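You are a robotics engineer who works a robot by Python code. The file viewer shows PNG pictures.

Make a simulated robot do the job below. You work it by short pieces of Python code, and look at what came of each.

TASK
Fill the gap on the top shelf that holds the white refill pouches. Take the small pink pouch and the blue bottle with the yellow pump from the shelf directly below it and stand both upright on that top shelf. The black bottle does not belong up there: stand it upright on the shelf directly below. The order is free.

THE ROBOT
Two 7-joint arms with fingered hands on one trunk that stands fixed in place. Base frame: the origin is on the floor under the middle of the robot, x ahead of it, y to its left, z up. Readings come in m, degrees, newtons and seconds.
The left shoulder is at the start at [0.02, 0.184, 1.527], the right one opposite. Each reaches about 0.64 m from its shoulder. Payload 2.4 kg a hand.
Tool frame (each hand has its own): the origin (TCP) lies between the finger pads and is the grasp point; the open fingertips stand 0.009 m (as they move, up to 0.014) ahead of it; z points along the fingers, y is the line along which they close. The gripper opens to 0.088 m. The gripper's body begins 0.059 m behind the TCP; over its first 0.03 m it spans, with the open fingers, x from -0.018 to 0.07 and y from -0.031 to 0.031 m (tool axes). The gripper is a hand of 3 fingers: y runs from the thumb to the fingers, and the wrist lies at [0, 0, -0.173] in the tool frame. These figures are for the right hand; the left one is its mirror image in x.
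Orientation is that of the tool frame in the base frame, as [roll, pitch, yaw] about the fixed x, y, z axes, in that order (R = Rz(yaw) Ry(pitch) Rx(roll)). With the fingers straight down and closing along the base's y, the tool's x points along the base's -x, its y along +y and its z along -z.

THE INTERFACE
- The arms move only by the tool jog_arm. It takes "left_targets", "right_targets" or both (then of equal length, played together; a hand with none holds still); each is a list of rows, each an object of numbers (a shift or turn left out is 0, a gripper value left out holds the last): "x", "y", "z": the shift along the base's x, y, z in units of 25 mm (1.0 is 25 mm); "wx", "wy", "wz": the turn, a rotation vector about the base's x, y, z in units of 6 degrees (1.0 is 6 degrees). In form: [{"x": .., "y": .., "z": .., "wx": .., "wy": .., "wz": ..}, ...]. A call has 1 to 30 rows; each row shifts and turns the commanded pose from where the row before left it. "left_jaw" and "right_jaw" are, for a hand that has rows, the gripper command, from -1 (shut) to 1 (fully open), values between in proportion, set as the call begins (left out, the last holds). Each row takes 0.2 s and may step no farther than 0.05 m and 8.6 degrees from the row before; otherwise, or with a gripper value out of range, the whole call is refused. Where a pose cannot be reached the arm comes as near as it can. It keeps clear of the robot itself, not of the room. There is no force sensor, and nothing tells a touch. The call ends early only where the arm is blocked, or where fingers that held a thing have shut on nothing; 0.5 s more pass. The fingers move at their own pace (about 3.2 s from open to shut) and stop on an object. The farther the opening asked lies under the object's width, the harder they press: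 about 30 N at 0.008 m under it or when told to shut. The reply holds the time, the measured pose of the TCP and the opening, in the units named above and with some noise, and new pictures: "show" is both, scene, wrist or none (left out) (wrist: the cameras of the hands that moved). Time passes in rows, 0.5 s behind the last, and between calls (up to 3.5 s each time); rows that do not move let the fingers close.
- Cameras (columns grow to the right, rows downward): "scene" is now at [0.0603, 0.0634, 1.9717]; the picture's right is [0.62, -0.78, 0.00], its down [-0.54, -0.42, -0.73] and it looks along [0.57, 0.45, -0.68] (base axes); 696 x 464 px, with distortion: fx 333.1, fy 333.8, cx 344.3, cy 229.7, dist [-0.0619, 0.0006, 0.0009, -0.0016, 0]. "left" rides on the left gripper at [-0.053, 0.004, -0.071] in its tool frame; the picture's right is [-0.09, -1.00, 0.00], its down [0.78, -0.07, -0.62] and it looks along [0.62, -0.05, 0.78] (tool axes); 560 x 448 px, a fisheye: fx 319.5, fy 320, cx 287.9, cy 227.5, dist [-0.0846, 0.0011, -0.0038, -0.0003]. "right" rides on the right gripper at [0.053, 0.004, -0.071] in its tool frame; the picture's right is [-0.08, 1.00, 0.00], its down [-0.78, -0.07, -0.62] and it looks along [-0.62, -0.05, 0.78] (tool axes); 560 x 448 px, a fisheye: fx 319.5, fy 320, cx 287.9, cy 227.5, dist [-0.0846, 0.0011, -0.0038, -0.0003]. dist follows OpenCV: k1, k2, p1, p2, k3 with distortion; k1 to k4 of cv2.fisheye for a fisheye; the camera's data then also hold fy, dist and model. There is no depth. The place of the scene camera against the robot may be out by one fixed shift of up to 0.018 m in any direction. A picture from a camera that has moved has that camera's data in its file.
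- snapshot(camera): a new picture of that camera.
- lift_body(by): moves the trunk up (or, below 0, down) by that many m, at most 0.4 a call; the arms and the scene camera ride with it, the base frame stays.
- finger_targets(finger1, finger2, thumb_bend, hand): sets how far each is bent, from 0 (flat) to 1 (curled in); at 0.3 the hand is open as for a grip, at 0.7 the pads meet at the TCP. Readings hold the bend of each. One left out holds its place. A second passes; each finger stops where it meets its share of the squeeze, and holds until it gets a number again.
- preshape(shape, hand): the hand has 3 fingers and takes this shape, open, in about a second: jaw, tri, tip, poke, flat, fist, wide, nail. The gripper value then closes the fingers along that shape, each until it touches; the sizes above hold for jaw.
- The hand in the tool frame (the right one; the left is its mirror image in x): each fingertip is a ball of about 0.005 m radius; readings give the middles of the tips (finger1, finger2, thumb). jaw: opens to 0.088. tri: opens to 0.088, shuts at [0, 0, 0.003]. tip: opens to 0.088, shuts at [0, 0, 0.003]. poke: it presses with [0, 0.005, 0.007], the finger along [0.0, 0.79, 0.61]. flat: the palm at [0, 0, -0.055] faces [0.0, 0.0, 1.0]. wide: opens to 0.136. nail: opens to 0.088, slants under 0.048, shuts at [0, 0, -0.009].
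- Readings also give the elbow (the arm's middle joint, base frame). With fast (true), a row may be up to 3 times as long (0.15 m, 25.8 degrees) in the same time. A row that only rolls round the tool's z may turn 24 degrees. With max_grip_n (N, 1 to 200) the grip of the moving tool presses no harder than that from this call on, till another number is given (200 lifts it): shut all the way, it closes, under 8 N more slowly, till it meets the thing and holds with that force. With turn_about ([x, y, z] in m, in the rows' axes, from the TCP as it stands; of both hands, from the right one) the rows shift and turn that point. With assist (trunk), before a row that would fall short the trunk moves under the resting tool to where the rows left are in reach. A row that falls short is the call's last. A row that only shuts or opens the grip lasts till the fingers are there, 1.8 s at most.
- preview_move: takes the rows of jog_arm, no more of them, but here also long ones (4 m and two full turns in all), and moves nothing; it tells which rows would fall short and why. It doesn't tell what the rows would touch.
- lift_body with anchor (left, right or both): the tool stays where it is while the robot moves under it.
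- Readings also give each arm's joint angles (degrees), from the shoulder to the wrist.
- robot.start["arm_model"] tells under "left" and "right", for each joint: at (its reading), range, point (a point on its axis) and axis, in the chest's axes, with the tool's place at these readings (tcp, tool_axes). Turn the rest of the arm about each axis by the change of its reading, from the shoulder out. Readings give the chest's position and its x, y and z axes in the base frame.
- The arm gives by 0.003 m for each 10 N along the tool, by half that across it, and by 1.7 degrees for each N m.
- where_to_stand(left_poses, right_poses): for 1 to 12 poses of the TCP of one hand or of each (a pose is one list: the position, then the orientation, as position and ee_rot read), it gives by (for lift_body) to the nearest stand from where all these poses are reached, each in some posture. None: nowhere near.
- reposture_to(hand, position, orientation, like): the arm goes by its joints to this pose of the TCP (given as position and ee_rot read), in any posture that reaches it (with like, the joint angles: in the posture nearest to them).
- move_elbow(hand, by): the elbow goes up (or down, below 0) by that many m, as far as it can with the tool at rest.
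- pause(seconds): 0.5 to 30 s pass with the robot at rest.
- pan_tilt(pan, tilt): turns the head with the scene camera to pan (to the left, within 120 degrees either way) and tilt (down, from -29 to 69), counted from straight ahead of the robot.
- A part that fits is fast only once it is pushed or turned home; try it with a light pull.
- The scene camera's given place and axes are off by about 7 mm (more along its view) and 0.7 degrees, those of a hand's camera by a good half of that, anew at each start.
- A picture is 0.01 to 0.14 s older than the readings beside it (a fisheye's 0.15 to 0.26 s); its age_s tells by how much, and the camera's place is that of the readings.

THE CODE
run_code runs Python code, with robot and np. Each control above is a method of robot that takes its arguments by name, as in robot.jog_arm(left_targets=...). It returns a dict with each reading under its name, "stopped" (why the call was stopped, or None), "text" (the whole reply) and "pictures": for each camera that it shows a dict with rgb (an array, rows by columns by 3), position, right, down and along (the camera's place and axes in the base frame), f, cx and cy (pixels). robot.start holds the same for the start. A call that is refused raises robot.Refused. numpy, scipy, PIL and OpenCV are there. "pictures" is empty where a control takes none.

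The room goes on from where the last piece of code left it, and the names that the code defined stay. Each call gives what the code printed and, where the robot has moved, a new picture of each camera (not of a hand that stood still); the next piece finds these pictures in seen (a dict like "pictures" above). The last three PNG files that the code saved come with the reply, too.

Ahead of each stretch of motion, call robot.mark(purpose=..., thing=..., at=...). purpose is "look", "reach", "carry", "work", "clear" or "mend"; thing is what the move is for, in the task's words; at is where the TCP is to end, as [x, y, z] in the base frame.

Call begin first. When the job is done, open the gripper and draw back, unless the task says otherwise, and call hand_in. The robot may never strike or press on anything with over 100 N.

Request:
begin()

```text
The code runs in /workdir/runs/start0.
clock: 0.0
left_position: [0.3026, 0.3348, 1.6679]
left_ee_rot: [180.0, -0.1, -180.0]
left_width: 0.0877
left_shape: jaw
left_bend: [0.3, 0.3, 0.3]
left_fingertips: [[-0.0086, 0.0486, 0.0034], [0.0082, 0.0487, 0.0033], [-0.0004, -0.0499, 0.003]]
left_joint angles: [152.0, 4.6, -48.9, 42.0, 19.6, -114.3, 51.9]
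left_elbow: [0.1451, 0.2231, 1.7287]
right_position: [0.2228, 0.032, 1.6678]
right_ee_rot: [180.0, 0.0, -180.0]
right_width: 0.0881
right_shape: jaw
right_bend: [0.3, 0.3, 0.3]
right_fingertips: [[0.0075, 0.0492, 0.0035], [-0.0087, 0.0489, 0.005], [-0.0004, -0.0511, 0.0026]]
right_joint angles: [159.2, -6.3, 65.9, 54.9, -17.4, -109.8, -31.1]
right_elbow: [0.1145, -0.1352, 1.7419]
trunk travel left (down, up): [-0.74, 0.09]
chest position: [0.0005, 0.0006, 1.5272]
chest axes: [[1.0, 0.0004, -0.0002], [-0.0004, 1.0, -0.0001], [0.0002, 0.0001, 1.0]]
head pan, tilt: [38.3, 43.2]
at 0 s; pictures: scene, right, left
```

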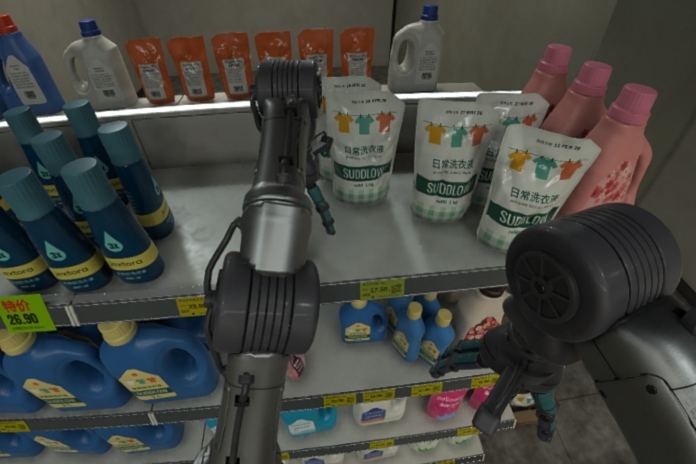

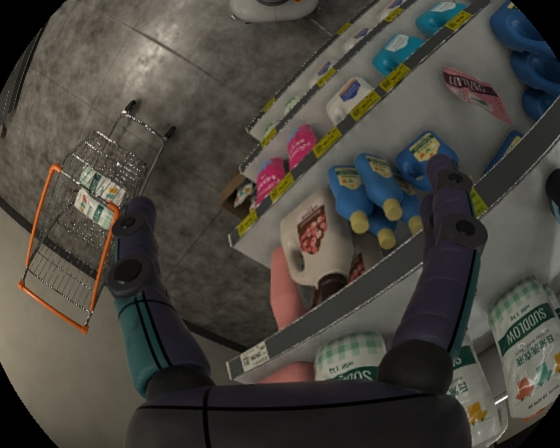

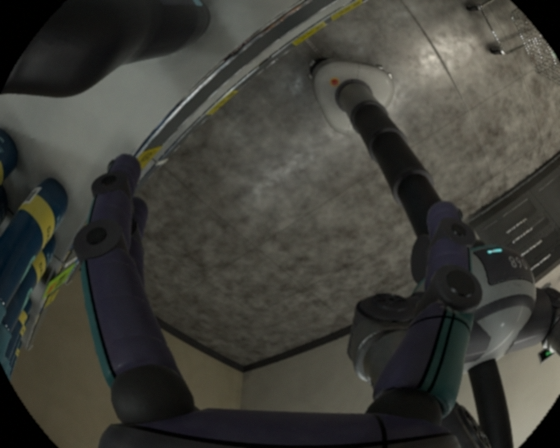

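```python
import numpy as np, cv2, json, os
from PIL import Image
s=robot.start
print(s.keys())
print(s['text'])
for k,p in s['pictures'].items():
    print(k,{a:(b if a!='rgb' else b.shape) for a,b in p.items()})
print(json.dumps(s['arm_model'],default=str))
def save(p,name,scale=2,crop=None):
    im=p['rgb'] if isinstance(p,dict) else p
    if crop: im=im[crop[1]:crop[3],crop[0]:crop[2]]
    Image.fromarray(im).resize((int(im.shape[1]*scale),int(im.shape[0]*scale)),Image.BICUBIC).save(name)
for k,p in s['pictures'].items(): save(p,f's0_{k}.png',2)
print([m for m in dir(robot) if not m.startswith('_')])
```

```text
dict_keys(['stopped', 'text', 'clock', 'left_position', 'left_ee_rot', 'left_width', 'left_shape', 'left_bend', 'left_fingertips', 'left_joint angles', 'left_elbow', 'right_position', 'right_ee_rot', 'right_width', 'right_shape', 'right_bend', 'right_fingertips', 'right_joint angles', 'right_elbow', 'trunk travel left (down, up)', 'chest position', 'chest axes', 'head pan, tilt', 'pictures', 'arm_model'])
clock: 0.0
left_position: [0.3026, 0.3348, 1.6679]
left_ee_rot: [180.0, -0.1, -180.0]
left_width: 0.0877
left_shape: jaw
left_bend: [0.3, 0.3, 0.3]
left_fingertips: [[-0.0086, 0.0486, 0.0034], [0.0082, 0.0487, 0.0033], [-0.0004, -0.0499, 0.003]]
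left_joint angles: [152.0, 4.6, -48.9, 42.0, 19.6, -114.3, 51.9]
left_elbow: [0.1451, 0.2231, 1.7287]
right_position: [0.2228, 0.032, 1.6678]
right_ee_rot: [180.0, 0.0, -180.0]
right_width: 0.0881
right_shape: jaw
right_bend: [0.3, 0.3, 0.3]
right_fingertips: [[0.0075, 0.0492, 0.0035], [-0.0087, 0.0489, 0.005], [-0.0004, -0.0511, 0.0026]]
right_joint angles: [159.2, -6.3, 65.9, 54.9, -17.4, -109.8, -31.1]
right_elbow: [0.1145, -0.1352, 1.7419]
trunk travel left (down, up): [-0.74, 0.09]
chest position: [0.0005, 0.0006, 1.5272]
chest axes: [[1.0, 0.0004, -0.0002], [-0.0004, 1.0, -0.0001], [0.0002, 0.0001, 1.0]]
head pan, tilt: [38.3, 43.2]
scene {'position': array([0.0603, 0.0634, 1.9717]), 'right': array([ 0.6207, -0.7841,  0.    ]), 'down': array([-0.5366, -0.4248, -0.7291]), 'along': array([ 0.5716,  0.4526, -0.6844]), 'f': 333.1, 'cx': 344.3, 'cy': 229.7, 'fy': 333.8, 'dist': array([-0.0619,  0.0006,  0.0009, -0.0016,  0.    ]), 'model': 'radial', 'age_s': 0.024, 'rgb': (464, 696, 3)}
right {'position': array([0.1713, 0.0382, 1.7389]), 'right': array([ 8.530e-02,  9.964e-01, -6.000e-04]), 'down': array([ 0.7807, -0.0665,  0.6214]), 'along': array([ 0.6191, -0.0535, -0.7835]), 'f': 319.5, 'cx': 287.9, 'cy': 227.5, 'fy': 320.0, 'dist': array([-0.0846,  0.0011, -0.0038, -0.0003]), 'model': 'fisheye', 'age_s': 0.172, 'rgb': (448, 560, 3)}
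left {'position': array([0.3553, 0.3397, 1.7377]), 'right': array([ 0.0842, -0.9965, -0.0017]), 'down': array([-0.7812, -0.067 ,  0.6208]), 'along': array([-0.6186, -0.0509, -0.7841]), 'f': 319.5, 'cx': 287.9, 'cy': 227.5, 'fy': 320.0, 'dist': array([-0.0846,  0.0011, -0.0038, -0.0003]), 'model': 'fisheye', 'age_s': 0.178, 'rgb': (448, 560, 3)}
{"left": {"at": [152.04, 4.63, -48.86, 42.01, 19.65, -114.25, 51.89], "range": [[-66.0, 170.0], [-23.0, 147.0], [-147.0, 147.0], [2.0, 144.0], [-164.0, 164.0], [-115.0, 115.0], [-172.0, 172.0]], "point": [[0.0197, 0.123, 0.0002], [0.0197, 0.1842, 0.0003], [0.0532, 0.1899, 0.0634], [0.1459, 0.2231, 0.2014], [0.194, 0.2497, 0.253], [0.3017, 0.3341, 0.3148], [0.3017, 0.3341, 0.2598]], "axis": [[0.0, -1.0, -0.0001], [-0.8833, 0.0, 0.4687], [-0.4672, -0.0807, -0.8805], [-0.6902, 0.6557, 0.3062], [-0.717, -0.5623, -0.412], [0.6171, -0.7869, 0.0002], [-0.0013, -0.0007, 1.0]], "slides": [false, false, false, false, false, false, false], "tcp": [0.3019, 0.3342, 0.1417], "tool_axes": [[-1.0, 0.0001, -0.0013], [0.0001, 1.0, 0.0007], [0.0013, 0.0007, -1.0]]}, "right": {"at": [159.22, -6.31, 65.93, 54.93, -17.45, -109.78, -31.1], "range": [[-66.0, 170.0], [-23.0, 147.0], [-147.0, 147.0], [2.0, 144.0], [-164.0, 164.0], [-115.0, 115.0], [-172.0, 172.0]], "point": [[0.0197, -0.1233, 0.0002], [0.0197, -0.1845, 0.0002], [0.045, -0.1766, 0.0669], [0.1131, -0.1344, 0.2163], [0.1497, -0.0888, 0.2637], [0.2226, 0.0322, 0.3146], [0.2226, 0.0322, 0.2596]], "axis": [[0.0, -1.0, -0.0001], [0.935, 0.0, -0.3546], [0.3524, 0.1098, 0.9294], [-0.8696, 0.4054, 0.2819], [0.4855, 0.8058, 0.339], [0.8565, -0.5162, 0.0002], [0.0005, 0.0004, -1.0]], "slides": [false, false, false, false, false, false, false], "tcp": [0.2227, 0.0322, 0.1416], "tool_axes": [[-1.0, -0.0004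, -0.0005], [-0.0004, 1.0, 0.0004], [0.0005, 0.0004, -1.0]]}}
['Refused', 'start']
at 0 s; pictures: s0_scene.png, s0_right.png, s0_left.png
```

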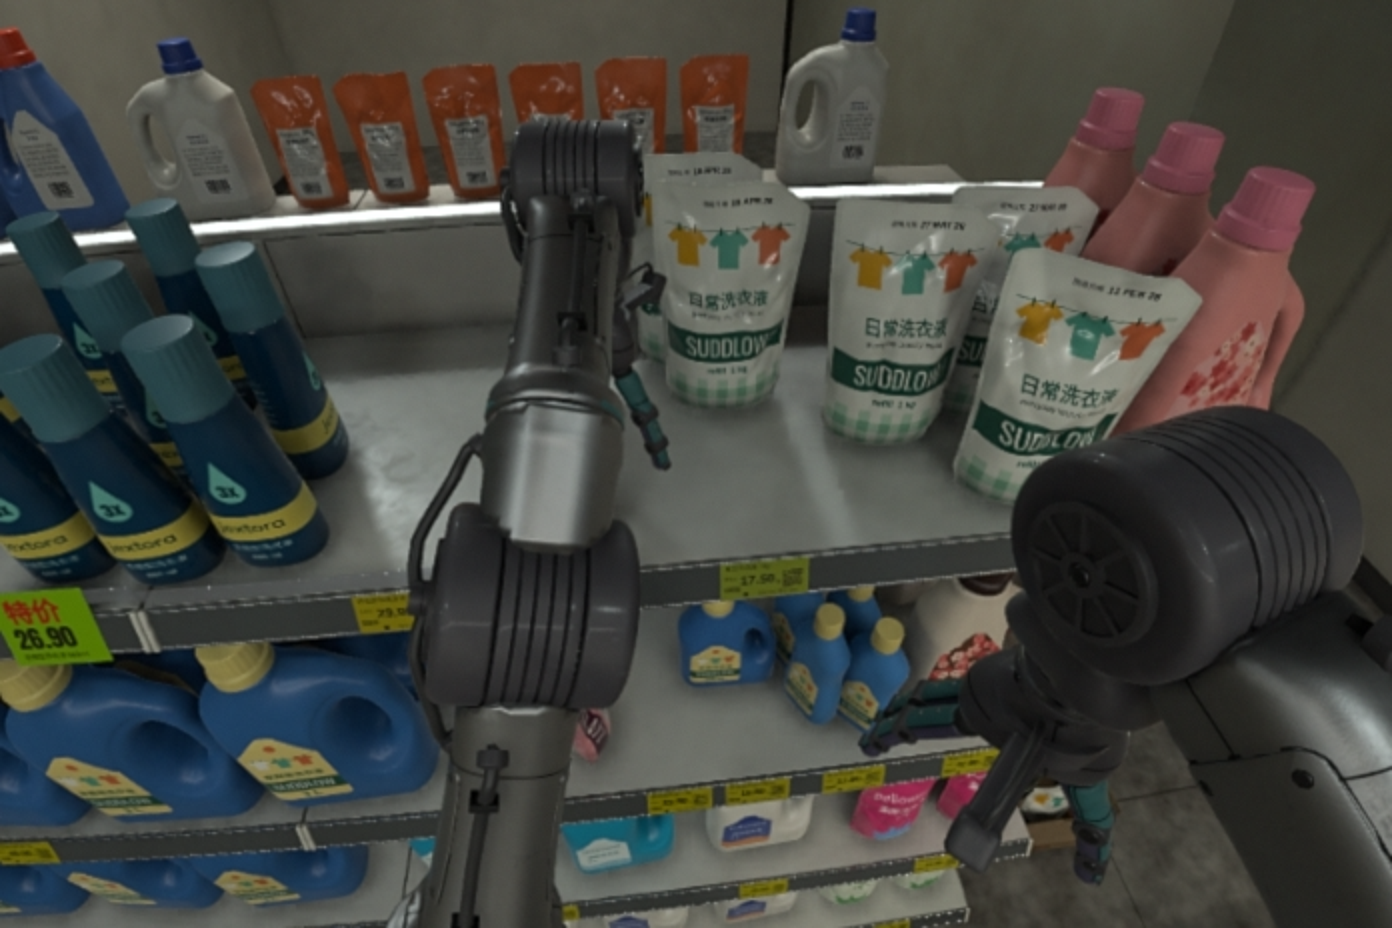

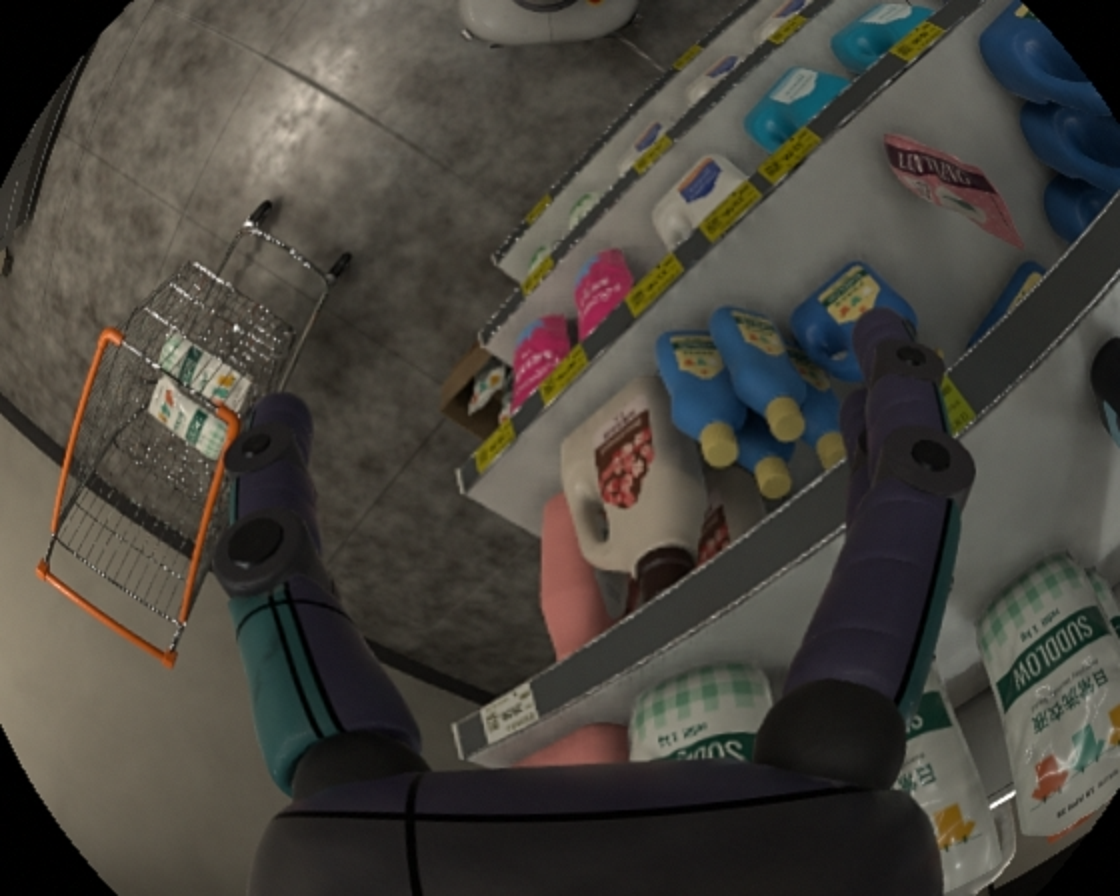

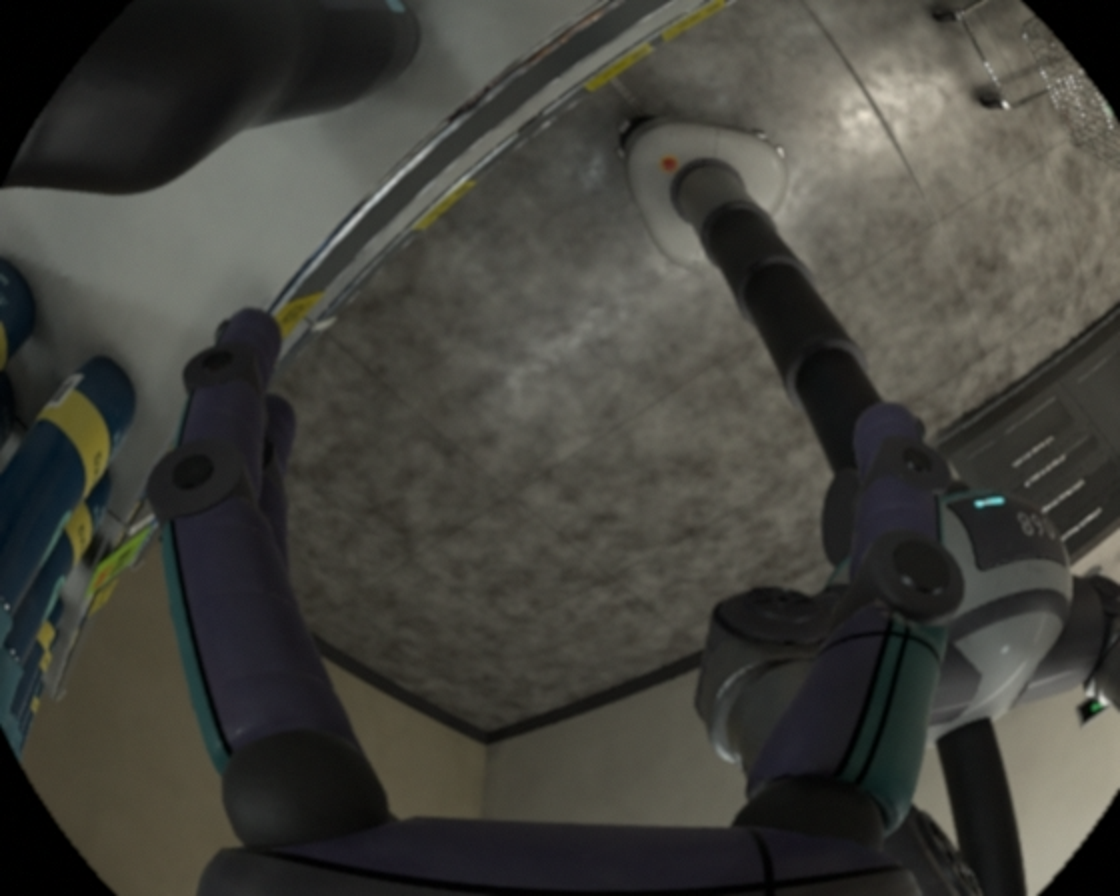

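```python
from scipy.spatial.transform import Rotation as Rot
from scipy.optimize import least_squares
np.set_printoptions(precision=4,suppress=True,linewidth=150)
def Kof(p): return np.array([[p['f'],0,p['cx']],[0,p['fy'],p['cy']],[0,0,1.]])
def Rc(p): return np.stack([p['right'],p['down'],p['along']],1)
def ray(p,uv):
    pt=np.array(uv,float).reshape(1,1,2)
    if p['model']=='fisheye': n=cv2.fisheye.undistortPoints(pt,Kof(p),np.array(p['dist'],float).reshape(4,1))[0,0]
    else: n=cv2.undistortPoints(pt,Kof(p),np.array(p['dist'],float))[0,0]
    d=Rc(p)@np.array([n[0],n[1],1.]); return np.array(p['position'],float),d/np.linalg.norm(d)
def proj(p,X):
    X=np.atleast_2d(np.array(X,float)); c=(X-p['position'])@Rc(p)
    if p['model']=='fisheye':
        r=np.hypot(c[:,0],c[:,1]); th=np.arctan2(r,c[:,2]); k=p['dist']
        td=th*(1+k[0]*th**2+k[1]*th**4+k[2]*th**6+k[3]*th**8)
        return np.stack([p['f']*td*c[:,0]/np.maximum(r,1e-9)+p['cx'],p['fy']*td*c[:,1]/np.maximum(r,1e-9)+p['cy']],1)
    return cv2.projectPoints(c.reshape(-1,1,3),np.zeros(3),np.zeros(3),Kof(p),np.array(p['dist'],float))[0].reshape(-1,2)
def tri(obs):
    A=np.zeros((3,3));b=np.zeros(3);rs=[ray(p,uv) for p,uv in obs]
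    for o,d in rs:
        M=np.eye(3)-np.outer(d,d);A+=M;b+=M@o
    X=np.linalg.solve(A,b)
    return X,[float(np.linalg.norm(np.cross(X-o,d))) for o,d in rs]
def onz(p,uv,z):
    o,d=ray(p,uv);return o+d*(z-o[2])/d[2]
S0,R0,L0=[s['pictures'][k] for k in('scene','right','left')]
save(S0,'a.png',4,(280,230,600,464))
save(R0,'b.png',4,(260,0,560,260))
save(L0,'c.png',4,(60,0,400,230))
```

```text
at 0 s; pictures: a.png, b.png, c.png
```

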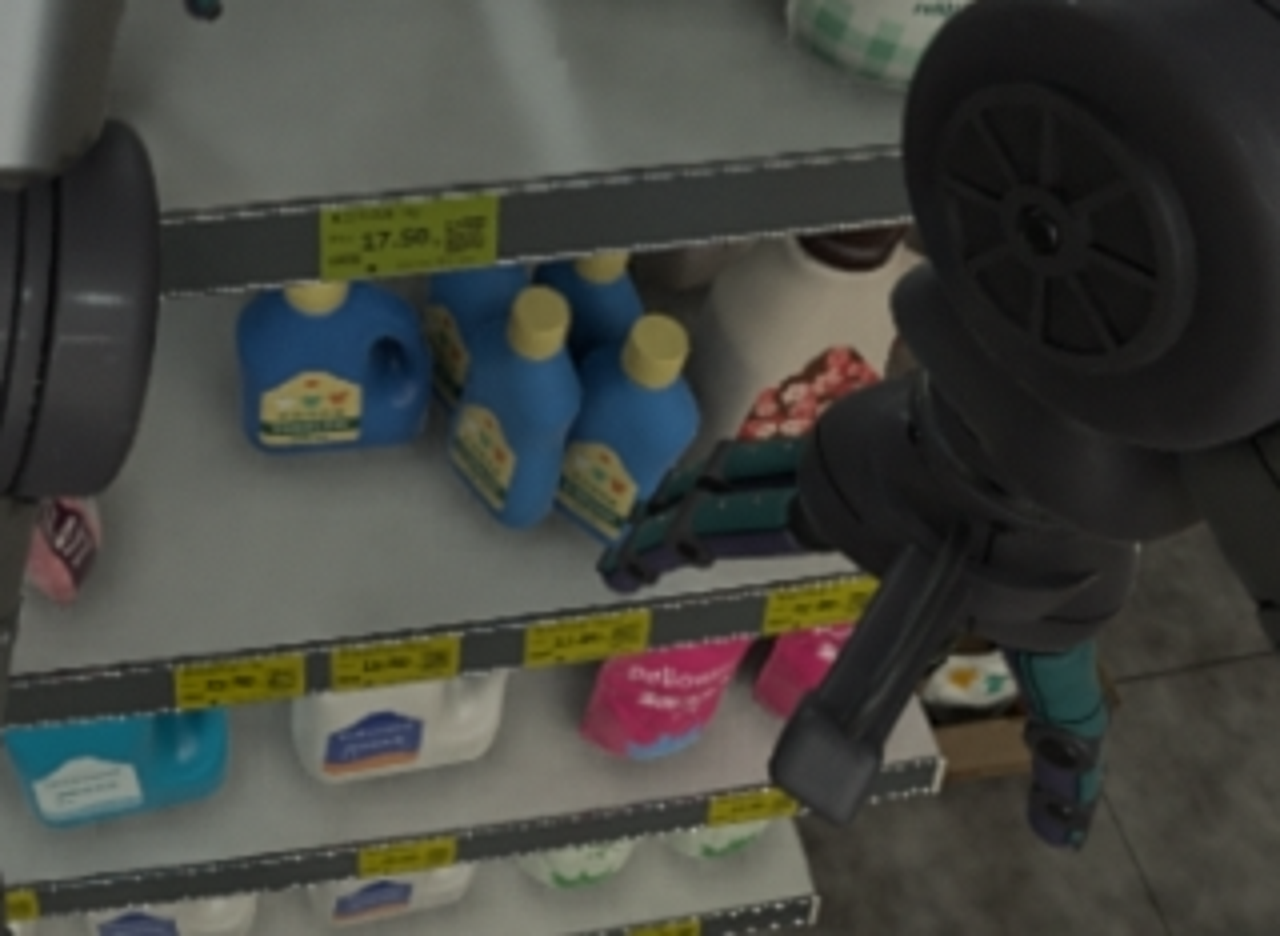

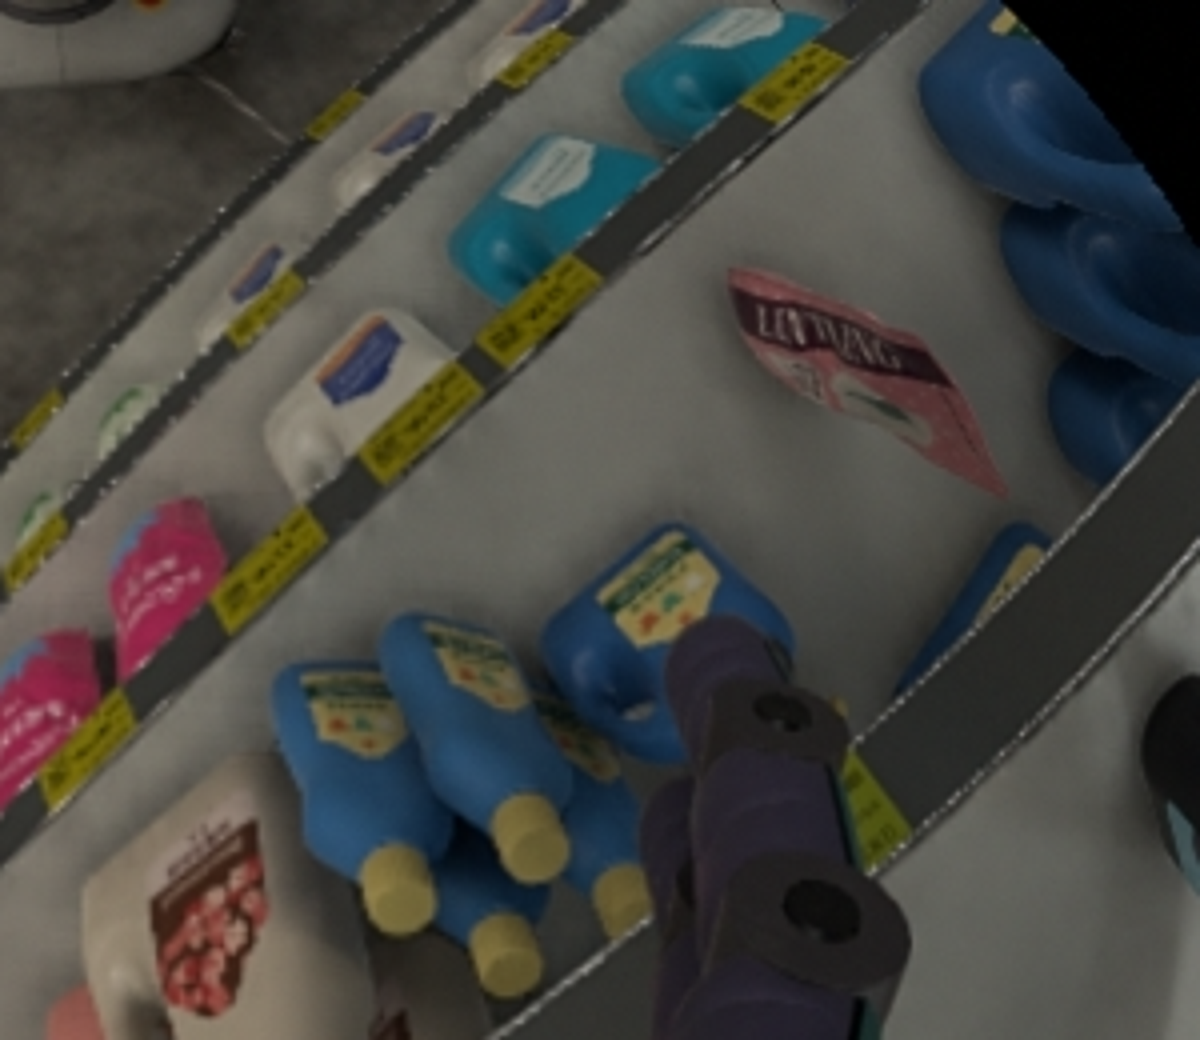

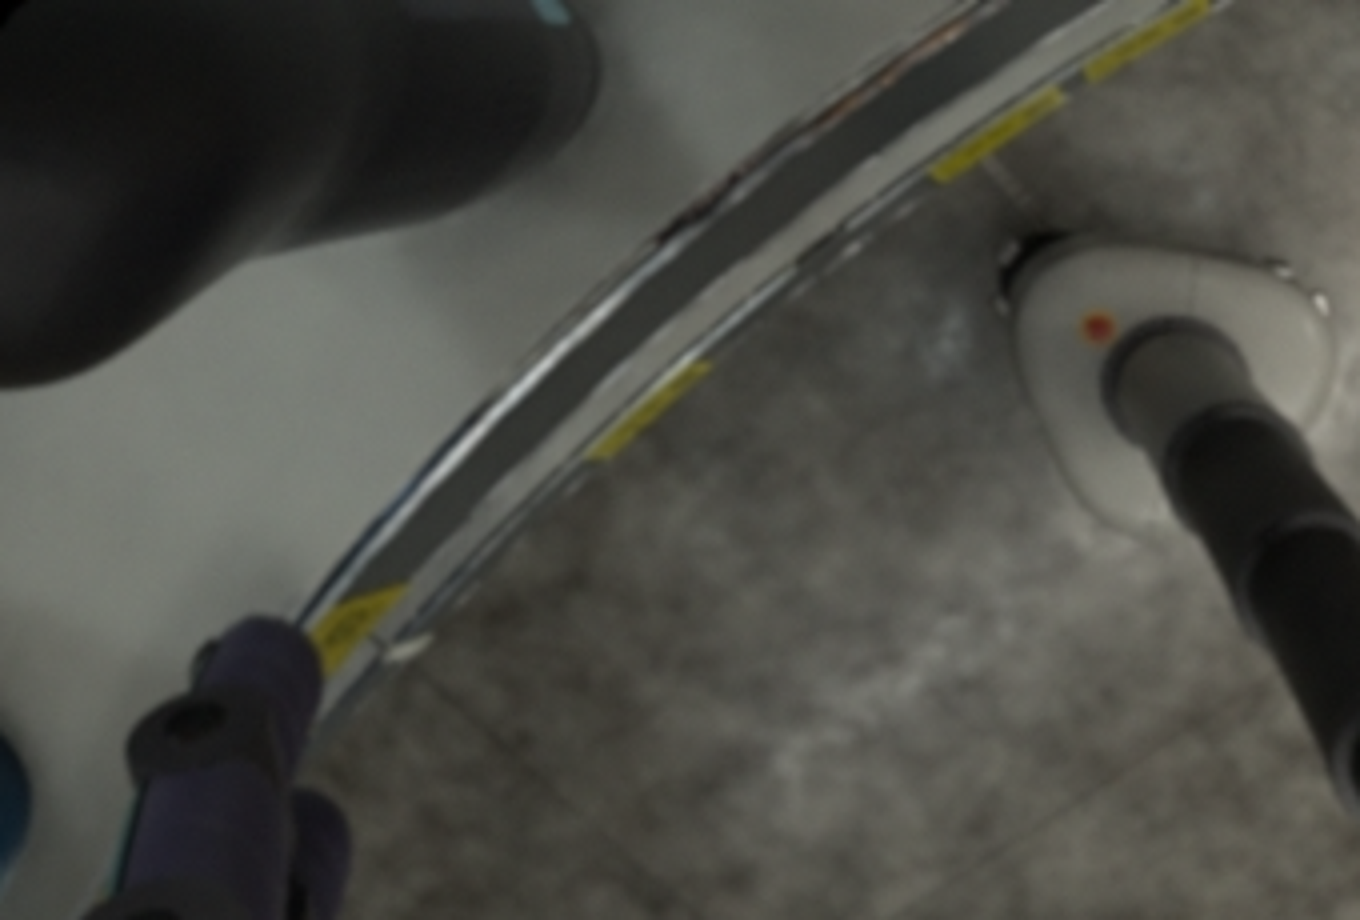

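```python
def cp(x,y,x0,y0,sc): return (x0+(x+.5)/sc-.5,y0+(y+.5)/sc-.5)
A=lambda x,y:cp(x,y,280,230,4);B=lambda x,y:cp(x,y,260,0,4);C=lambda x,y:cp(x,y,60,0,4)
F=lambda x,y:cp(x,y,0,0,2)
pairs={'A tl':((176,668),(600,282)),'A tr':((303,657),(505,368)),'B tl':((332,654),(481,392)),'B tr':((460,636),(388,484)),'C tl':((527,628),(326,540)),'C tr':((650,610),(232,633)),'D tl':((768,596),(134,722)),'A bl':((177,708),(572,258)),'top tl':((322,207),(912,836)),'top bl':((322,278),(852,748)),'cap1':((540,310),(535,850)),'cap2':((657,340),(400,900)),'pouch corner':((66,602),(728,270))}
for k,(a,b) in pairs.items(): print(k,*tri([(S0,A(*a)),(R0,B(*b))]))
print('top label left cam', tri([(S0,F(353,597)),(L0,C(310,635))]))
for z in (1.50,1.52,1.54):
    print(z,[onz(S0,F(*q),z) for q in [(90,612),(353,597),(640,569),(1010,534)]])
    print('  R',[onz(R0,F(*q),z) for q in [(465,758),(700,635),(980,415),(1115,295)]])
    print('  L',[onz(L0,C(*q),z) for q in [(310,615),(500,410),(700,225),(980,5)]])
```

```text
A tl [0.2983 0.3258 0.9984] [0.0027819147403819293, 0.002781914740381835]
A tr [0.3556 0.2578 1.013 ] [0.0022317457921309726, 0.0022317457921308846]
B tl [0.3755 0.2465 0.9971] [0.0015479106353505254, 0.0015479106353505333]
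B tr [0.4123 0.1724 1.0705] [0.0024762844935526337, 0.002476284493552755]
C tl [0.4743 0.1461 1.0003] [0.0022494168719244924, 0.0022494168719244976]
C tr [0.516  0.081  1.0458] [0.003556133521765423, 0.0035561335217656107]
D tl [0.7672 0.0048 0.7064] [0.0024392814682059373, 0.0024392814682061875]
A bl [0.2864 0.3159 0.97  ] [0.0009530017216420404, 0.0009530017216421676]
top tl [0.406  0.2991 1.434 ] [0.0030321878850046963, 0.0030321878850047995]
top bl [0.3931 0.2878 1.3967] [0.0031692833513437707, 0.0031692833513435855]
cap1 [0.5814 0.234  1.1959] [0.00363280210538662, 0.0036328021053863625]
cap2 [0.6255 0.1623 1.1748] [0.002870533250808748, 0.0028705332508085863]
pouch corner [0.2804 0.415  1.0063] [0.004424569395976441, 0.004424569395976541]
top label left cam (array([0.1655, 0.5483, 1.4023]), [0.029368102245926977, 0.029368102245927022])
1.5 [array([-0.0205,  0.6647,  1.5   ]), array([0.1401, 0.4953, 1.5   ]), array([0.3174, 0.3222, 1.5   ]), array([0.5621, 0.0758, 1.5   ])]
  R [array([ 0.7076, -0.1115,  1.5   ]), array([0.5163, 0.0899, 1.5   ]), array([0.3507, 0.2449, 1.5   ]), array([0.2682, 0.3439, 1.5   ])]
  L [array([0.2403, 0.4657, 1.5   ]), array([0.2869, 0.4165, 1.5   ]), array([0.3252, 0.377 , 1.5   ]), array([0.3739, 0.3297, 1.5   ])]
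1.52 [array([-0.0171,  0.6392,  1.52  ]), array([0.1367, 0.477 , 1.52  ]), array([0.3065, 0.3112, 1.52  ]), array([0.5409, 0.0753, 1.52  ])]
  R [array([ 0.6627, -0.099 ,  1.52  ]), array([0.4874, 0.0855, 1.52  ]), array([0.3356, 0.2276, 1.52  ]), array([0.2601, 0.3183, 1.52  ])]
  L [array([0.25  , 0.4551, 1.52  ]), array([0.2926, 0.41  , 1.52  ]), array([0.3277, 0.3739, 1.52  ]), array([0.3724, 0.3305, 1.52  ])]
1.54 [array([-0.0137,  0.6137,  1.54  ]), array([0.1333, 0.4587, 1.54  ]), array([0.2956, 0.3002, 1.54  ]), array([0.5196, 0.0748, 1.54  ])]
  R [array([ 0.6178, -0.0864,  1.54  ]), array([0.4585, 0.0812, 1.54  ]), array([0.3206, 0.2103, 1.54  ]), array([0.252 , 0.2927, 1.54  ])]
  L [array([0.2597, 0.4445, 1.54  ]), array([0.2984, 0.4036, 1.54  ]), array([0.3303, 0.3707, 1.54  ]), array([0.3708, 0.3314, 1.54  ])]
at 0 s; pictures: none, as the robot has not moved
```

```python
def fitline(obs,th=None,x0=(0.8,0.5,1.4)):
    rs=[ray(p,uv) for p,uv in obs]
    def res(x):
        t=x[0] if th is None else th
        n=np.array([np.cos(t),np.sin(t),0]);u=np.array([np.sin(t),-np.cos(t),0]);P=n*x[1]+np.array([0,0,x[2]])
        out=[]
        for o,d in rs:
            m=np.cross(u,P-o);m/=np.linalg.norm(m);out.append(m@d*330)
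        return out
    r=least_squares(res,x0);return np.degrees(r.x[0]),r.x[1:],np.round(r.fun,1)
obs=[(S0,F(*q)) for q in [(90,612),(353,597),(640,569),(1010,534)]]+[(R0,F(*q)) for q in [(465,758),(700,635),(980,415),(1115,295)]]+[(L0,C(*q)) for q in [(310,615),(500,410),(700,225),(980,5)]]
print(fitline(obs))
obs2=[(S0,A(*q)) for q in [(176,668),(460,636),(768,596)]]+[(S0,F(*q)) for q in [(60,842),(300,824)]]+[(R0,B(*q)) for q in [(848,65),(600,282),(388,484),(134,722)]]+[(L0,C(*q)) for q in [(590,455),(930,172),(1085,72)]]
print(fitline(obs2,x0=(.8,.5,1.)))
print(tri([(S0,A(176,668)),(R0,B(600,282)),(L0,C(930,172))]))
print(tri([(S0,A(303,657)),(R0,B(505,368)),(L0,C(1055,88))]))
print(tri([(R0,B(848,65)),(L0,C(590,455))]))
save(R0,'b.png',5,(420,100,560,300))
save(S0,'a.png',4,(220,40,420,280))
save(L0,'c.png',4,(0,0,280,200))
```

```text
(np.float64(44.63884625591887), array([0.4986, 1.4388]), array([ 0.3, -1.5,  0.3,  0.7, -0.8,  1.6, -3.4,  2.8,  1.1, -0.5, -1.2,  0.8]))
(np.float64(44.458673230405424), array([0.4428, 0.9923]), array([ 1. ,  1. ,  1.1, -0.6,  1.2, -0.9, -0.8,  0.2, -1.3,  0.2,  0.4, -0.7]))
(array([0.3   , 0.3274, 0.9925]), [0.0025858873356917325, 0.003129865150593765, 0.0011607623112634786])
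(array([0.3622, 0.2624, 0.9929]), [0.001749857903534692, 0.003409974651639176, 0.0020589631643608696])
(array([0.1059, 0.5236, 0.9872]), [0.0018855146332506009, 0.0018855146332505477])
at 0 s; pictures: b.png, a.png, c.png
```

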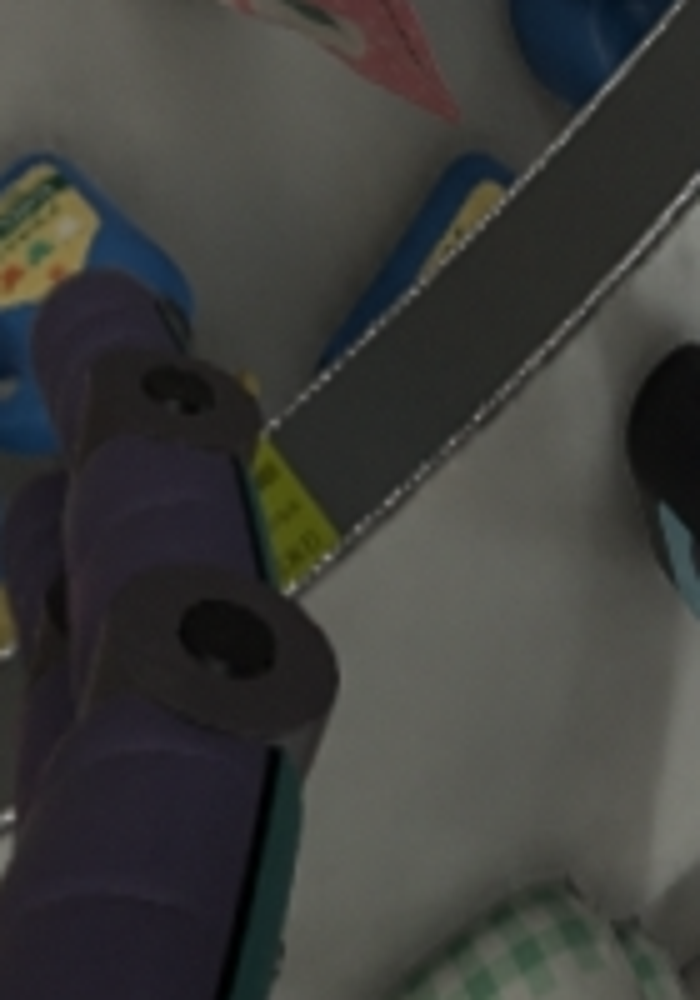

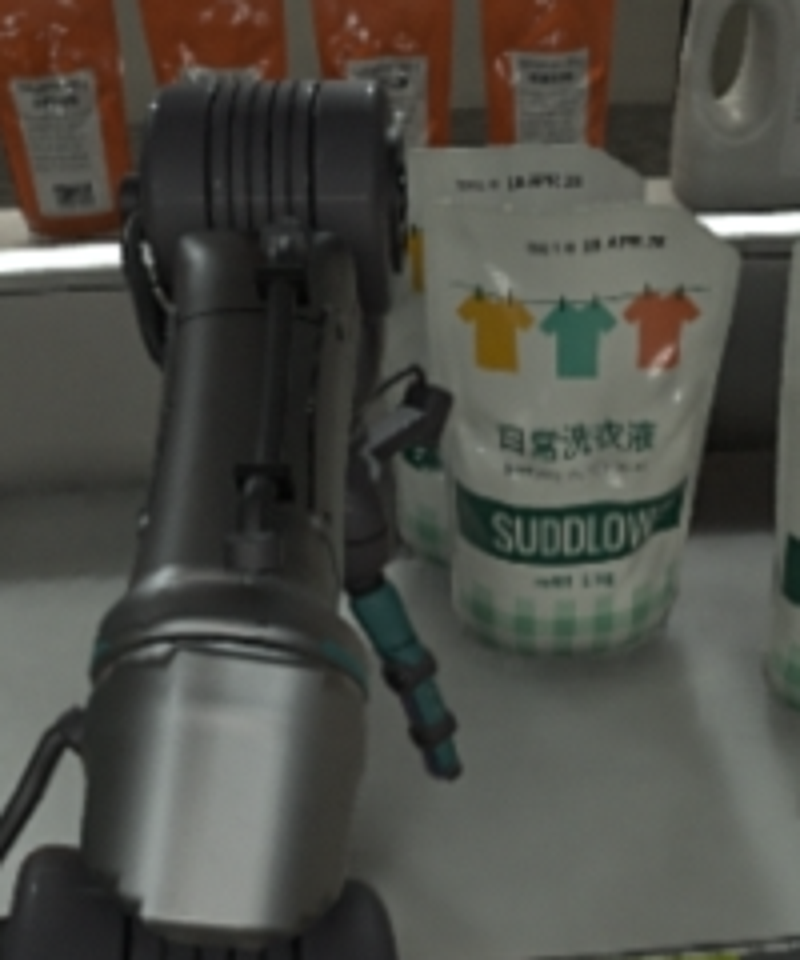

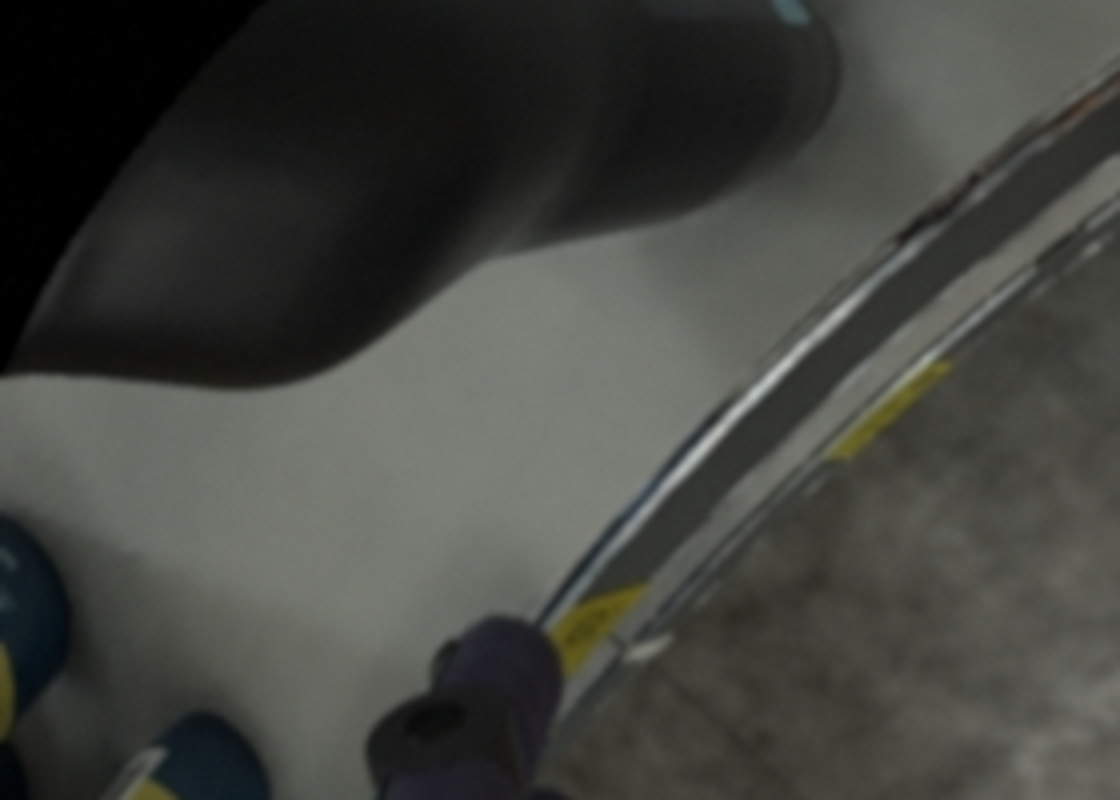

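```python
TH=np.radians(44.5)
RS=Rot.from_euler('z',TH).as_matrix()
toS=lambda X:np.array(X,float)@RS     # base -> shelf (v in, l left, z)
toB=lambda X:np.array(X,float)@RS.T
C2=lambda x,y:cp(x,y,0,0,4)
print('black base L',[toS(onz(L0,C2(*q),1.435)) for q in [(815,5),(840,70),(810,140),(740,190),(680,215)]])
B2=lambda x,y:cp(x,y,420,100,5)
print('black base R',[toS(onz(R0,B2(*q),1.435)) for q in [(695,343),(655,365),(630,410),(632,470)]])
print('Lcam',toS(L0['position']))
for q in [(500,258),(350,360),(240,390),(20,372),(60,270),(270,5)]:
    print(q,[toS(onz(L0,C2(*q),z)) for z in (1.55,1.6,1.65,1.7)])
print('pouch',[toS(onz(R0,B(*q),0.99)) for q in [(728,270),(750,350),(830,405)]])
print('pump',[toS(onz(R0,B(*q),0.99)) for q in [(1015,522),(895,690)]])
print('small jug',[toS(onz(R0,B(*q),0.99)) for q in [(675,522),(545,625)]])
print('big jugs',[toS(onz(R0,B(*q),1.05)) for q in [(922,90),(1002,240),(1050,400)]])
print('teal',[toS(onz(S0,F(*q),1.435)) for q in [(328,535),(280,565),(348,455)]])
print('white',[toS(onz(S0,F(*q),1.435)) for q in [(668,392),(720,408),(775,395),(825,425),(880,443),(955,475),(1005,503),(645,355)]])
print('back',[toS(onz(S0,F(*q),1.435)) for q in [(310,338),(500,325)]])
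AM=s['arm_model']
def fk(q,hand='left',chest=(0,0,0)):
    m=AM[hand];R=np.eye(3);t=np.zeros(3);pts=[]
    for i in range(7):
        p=np.array(m['point'][i]);a=np.array(m['axis'][i]);a=a/np.linalg.norm(a)
        pts.append(R@p+t)
        Ri=Rot.from_rotvec(a*np.radians(q[i]-m['at'][i])).as_matrix()
        t=t+R@(p-Ri@p);R=R@Ri
    return R@np.array(m['tcp'])+t+chest,R@np.array(m['tool_axes']).T,np.array(pts)+chest
def Rtool(yaw=0,pitch=0,roll=0):
    # left hand, fingers into the shelf, camera on top; yaw to the left, pitch down (deg), roll about tool z
    R0_=np.array([[0,0,1],[0,1,0],[-1,0,0]],float)
    return RS@Rot.from_euler('ZY',[yaw,pitch],degrees=True).as_matrix()@R0_@Rot.from_euler('z',roll,degrees=True).as_matrix()
def eul(R): return Rot.from_matrix(R).as_euler('xyz',degrees=True)
def Rof(e): return Rot.from_euler('xyz',e,degrees=True).as_matrix()
def ik(P,R,chest,q0,hand='left',w=0.002,elb=None):
    rg=np.array(AM[hand]['range'])
    def res(q):
        p,r,pts=fk(q,hand,chest)
        o=[(p-P)*100,Rot.from_matrix(r@R.T).as_rotvec()*30,(q-q0)*w]
        if elb is not None:o.append((pts[3]-elb)*2)
        return np.concatenate(o)
    r=least_squares(res,np.clip(q0,rg[:,0]+1.1,rg[:,1]-1.1),bounds=(rg[:,0]+1,rg[:,1]-1))
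    return r.x,np.linalg.norm(r.fun[:3])/100,np.degrees(np.linalg.norm(r.fun[3:6])/30)
ch=np.array(s['chest position'])
for P,y,pt in [((.44,.04,1.56),-10,10),((.46,.04,1.56),-10,20),((.58,.02,1.54),-10,10)]:
  for q0 in ([30,40,0,110,0,0,0],s['left_joint angles'],[40,70,-60,110,0,-60,0]):
    q,e1,e2=ik(toB(P),Rtool(y,pt),ch,np.array(q0,float));print(P,pt,q.round(0),round(e1,4),round(e2,1),toS(fk(q,chest=ch)[2][3]))
```

```text
black base L [array([0.565 , 0.0355, 1.435 ]), array([0.5463, 0.0433, 1.435 ]), array([0.5374, 0.061 , 1.435 ]), array([0.5409, 0.0821, 1.435 ]), array([0.5482, 0.0973, 1.435 ])]
black base R [array([0.5482, 0.0868, 1.435 ]), array([0.5397, 0.0651, 1.435 ]), array([0.5461, 0.0481, 1.435 ]), array([0.5703, 0.041 , 1.435 ])]
Lcam [ 0.4915 -0.0067  1.7377]
(500, 258) [array([0.5475, 0.0838, 1.55  ]), array([0.5326, 0.0597, 1.6   ]), array([0.5177, 0.0356, 1.65  ]), array([0.5028, 0.0115, 1.7   ])]
(350, 360) [array([0.5617, 0.1182, 1.55  ]), array([0.543 , 0.0849, 1.6   ]), array([0.5243, 0.0516, 1.65  ]), array([0.5056, 0.0184, 1.7   ])]
(240, 390) [array([0.5823, 0.1408, 1.55  ]), array([0.5582, 0.1015, 1.6   ]), array([0.534 , 0.0622, 1.65  ]), array([0.5098, 0.0229, 1.7   ])]
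(20, 372) [array([0.6596, 0.1864, 1.55  ]), array([0.6148, 0.135 , 1.6   ]), array([0.5701, 0.0835, 1.65  ]), array([0.5253, 0.0321, 1.7   ])]
(60, 270) [array([0.6596, 0.1567, 1.55  ]), array([0.6148, 0.1131, 1.6   ]), array([0.5701, 0.0696, 1.65  ]), array([0.5253, 0.0261, 1.7   ])]
(270, 5) [array([0.6371, 0.0783, 1.55  ]), array([0.5983, 0.0556, 1.6   ]), array([0.5595, 0.033 , 1.65  ]), array([0.5208, 0.0103, 1.7   ])]
pouch [array([0.4937, 0.1042, 0.99  ]), array([0.5467, 0.0794, 0.99  ]), array([0.6195, 0.1065, 0.99  ])]
pump [array([0.8149, 0.2022, 0.99  ]), array([0.8555, 0.0217, 0.99  ])]
small jug [array([ 0.6044, -0.0464,  0.99  ]), array([ 0.5961, -0.1668,  0.99  ])]
big jugs [array([0.4623, 0.3129, 1.05  ]), array([0.5815, 0.2994, 1.05  ]), array([0.7048, 0.2649, 1.05  ])]
teal [array([0.5811, 0.3376, 1.435 ]), array([0.5444, 0.3769, 1.435 ]), array([0.7087, 0.3493, 1.435 ])]
white [array([ 0.789 , -0.0443,  1.435 ]), array([ 0.7483, -0.1079,  1.435 ]), array([ 0.7677, -0.1838,  1.435 ]), array([ 0.7011, -0.234 ,  1.435 ]), array([ 0.661 , -0.2925,  1.435 ]), array([ 0.5976, -0.3629,  1.435 ]), array([ 0.5485, -0.4022,  1.435 ]), array([ 0.8781, -0.0191,  1.435 ])]
back [array([0.9826, 0.479 , 1.435 ]), array([0.9827, 0.1946, 1.435 ])]
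(0.44, 0.04, 1.56) 10 [169.  85.  38. 143.  37.  96. -11.] 0.0404 2.9 [0.3294 0.2675 1.5598]
(0.44, 0.04, 1.56) 10 [169. -22. -41. 143. 163. -38. -54.] 0.0411 3.1 [0.1371 0.0209 1.7476]
(0.44, 0.04, 1.56) 10 [  35.   32. -146.  143. -163. -110.   95.] 0.0588 5.6 [0.3342 0.1235 1.3801]
(0.46, 0.04, 1.56) 20 [129.  90.  84. 143.  46.  99. -17.] 0.0076 0.6 [0.3283 0.2715 1.5427]
(0.46, 0.04, 1.56) 20 [169. -22. -42. 143. 153. -33. -47.] 0.0113 0.3 [0.1371 0.0215 1.7479]
(0.46, 0.04, 1.56) 20 [ -37.   91. -111.  143. -134.  -99.  163.] 0.0073 0.6 [0.3281 0.2717 1.5432]
(0.58, 0.02, 1.54) 10 [113.  86.  76. 119.  20.  69. -12.] 0.0 0.0 [0.3395 0.2575 1.5384]
(0.58, 0.02, 1.54) 10 [160.  16. -26. 119.   8.  44.  81.] 0.0 0.0 [0.2689 0.1006 1.7324]
(0.58, 0.02, 1.54) 10 [  29.   29. -146.  121. -163.  -79.   90.] 0.0388 7.3 [0.3173 0.1277 1.3608]
at 0 s; pictures: none, as the robot has not moved
```

```python
def elbow_target(P,R,chest,sw,hand='left'):
    sh=np.array(AM[hand]['point'][1])+chest;w=P-R[:,2]*0.173
    a=w-sh;D=np.linalg.norm(a);a/=D;L1,L2=0.2406,0.2223
    x=(L1**2-L2**2+D**2)/(2*D);r=np.sqrt(max(L1**2-x**2,0))
    out=toB([0,1,0]) if hand=='left' else np.array([0,-1,0.])
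    out=out-a*(out@a);out/=np.linalg.norm(out);up=np.cross(a,out)*(1 if hand=='left' else -1)
    return sh+a*x+r*(np.cos(np.radians(sw))*up+np.sin(np.radians(sw))*out)
for P,y,pt,cz in [((.42,.10,1.40),0,20,1.527),((.54,.10,1.07),0,20,1.22),((.58,.22,1.52),0,20,1.617),((.63,-.1,1.12),-20,10,1.22)]:
    q=np.array([140,30,0,120,0,60,50.]);c=np.array([0,0,cz]);print(P)
    for sw in (0,20,40,60,80,100,120):
        R=Rtool(y,pt);q,e1,e2=ik(toB(P),R,c,q,elb=elbow_target(toB(P),R,c,sw));print('  ',sw,q.round(0),round(e1,4),round(e2,1),toS(fk(q,chest=c)[2][3]))
def rows_to(P0,R0_,way,step=0.03,ang=7.0):
    rows=[];P=np.array(P0,float);R=R0_
    for P1,R1 in way:
        d=np.array(P1)-P;rv=Rot.from_matrix(R1@R.T).as_rotvec(degrees=True)
        n=max(1,int(np.ceil(max(np.linalg.norm(d)/step,np.linalg.norm(rv)/ang))))
        for i in range(n): rows.append(dict(zip(('x','y','z','wx','wy','wz'),map(float,np.r_[d/n/0.025,rv/n/6]))))
        P=np.array(P1);R=R1
    return rows
rows=rows_to(s['left_position'],Rof(s['left_ee_rot']),[(toB((.42,.10,1.42)),Rtool(0,20))])
print(robot.preview_move(left_targets=rows)['text'])
```

```text
(0.42, 0.1, 1.4)
   0 [133.  37. -18. 143.   8.  92.  83.] 0.0607 2.0 [0.3577 0.1174 1.6363]
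   20 [140.  53. -16. 143.   3.  94.  65.] 0.0606 2.0 [0.3571 0.1819 1.6167]
   40 [169.  80. -31. 143.  -6.  93.  34.] 0.0606 2.0 [0.3294 0.2683 1.5491]
   60 [169.  81. -31. 143.  -6.  93.  34.] 0.0606 2.0 [0.3294 0.2684 1.5487]
   80 [169.  81. -30. 143.  -6.  93.  34.] 0.0606 2.0 [0.3294 0.2684 1.5484]
   100 [169.  81. -30. 143.  -6.  93.  34.] 0.0606 2.0 [0.3293 0.2685 1.5481]
   120 [169.  81. -30. 143.  -6.  93.  34.] 0.0605 2.1 [0.3293 0.2686 1.5478]
(0.54, 0.1, 1.07)
   0 [139.  34. -27. 127.   4.  69.  85.] 0.0 0.0 [0.3466 0.1188 1.3487]
   20 [145.  45. -24. 127.   4.  70.  71.] 0.0 0.0 [0.3465 0.1663 1.3393]
   40 [156.  60. -23. 127.   3.  71.  52.] 0.0 0.0 [0.3396 0.2231 1.3105]
   60 [169.  72. -27. 127.   2.  71.  38.] 0.0 0.0 [0.3299 0.2576 1.2788]
   80 [169.  72. -27. 127.   2.  71.  38.] 0.0001 0.0 [0.3299 0.2577 1.2786]
   100 [169.  72. -27. 127.   2.  71.  38.] 0.0001 0.0 [0.3299 0.2577 1.2784]
   120 [169.  72. -27. 127.   2.  71.  38.] 0.0002 0.0 [0.3299 0.2577 1.2783]
(0.58, 0.22, 1.52)
   0 [159.  39. -57. 114. -26.  49. 100.] 0.0 0.0 [0.3142 0.1839 1.7729]
   20 [169.  44. -57. 114. -23.  45.  87.] 0.0 0.0 [0.3016 0.2163 1.7691]
   40 [169.  44. -57. 114. -23.  45.  87.] 0.0 0.0 [0.3016 0.2163 1.7691]
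   60 [169.  44. -57. 114. -23.  45.  87.] 0.0 0.0 [0.3016 0.2163 1.769 ]
   80 [169.  44. -57. 114. -23.  45.  87.] 0.0001 0.0 [0.3016 0.2163 1.769 ]
   100 [169.  44. -57. 114. -23.  45.  87.] 0.0001 0.0 [0.3016 0.2163 1.769 ]
   120 [169.  44. -57. 114. -23.  45.  87.] 0.0001 0.0 [0.3016 0.2163 1.769 ]
(0.63, -0.1, 1.12)
   0 [123.  23.  -2.  87.   8.  48.  75.] 0.0 0.0 [0.3512 0.045  1.317 ]
   20 [122.  30.   6.  87.   7.  49.  65.] 0.0 0.0 [0.361  0.0684 1.3098]
   40 [119.  41.  21.  87.   5.  50.  49.] 0.0 0.0 [0.3732 0.1025 1.2892]
   60 [110.  51.  41.  87.   3.  51.  32.] 0.0 0.0 [0.3804 0.1308 1.2583]
   80 [96. 58. 65. 87.  1. 51. 18.] 0.0 0.0 [0.3817 0.1489 1.2236]
   100 [75. 60. 95. 87. -1. 51.  3.] 0.0 0.0 [0.3779 0.1577 1.1858]
   120 [ 52.  54. 130.  87.  -4.  51. -16.] 0.0 0.0 [0.3661 0.1547 1.1375]
left hand would fall short: row 8, 9, 10, 11, 12 (row 8: joint 1, 2, 4 at its end (1 is at the shoulder); short by 0.005 m and 1.0 degrees; the last pose is in reach with the trunk moved by -0.25 m; with assist the robot looks for a place from which the rows are in reach)
left fingertips at the last pose, as now bent (base frame): [[0.199, 0.404, 1.426], [0.195, 0.401, 1.411], [0.266, 0.332, 1.419]]
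at 0 s; pictures: scene
```

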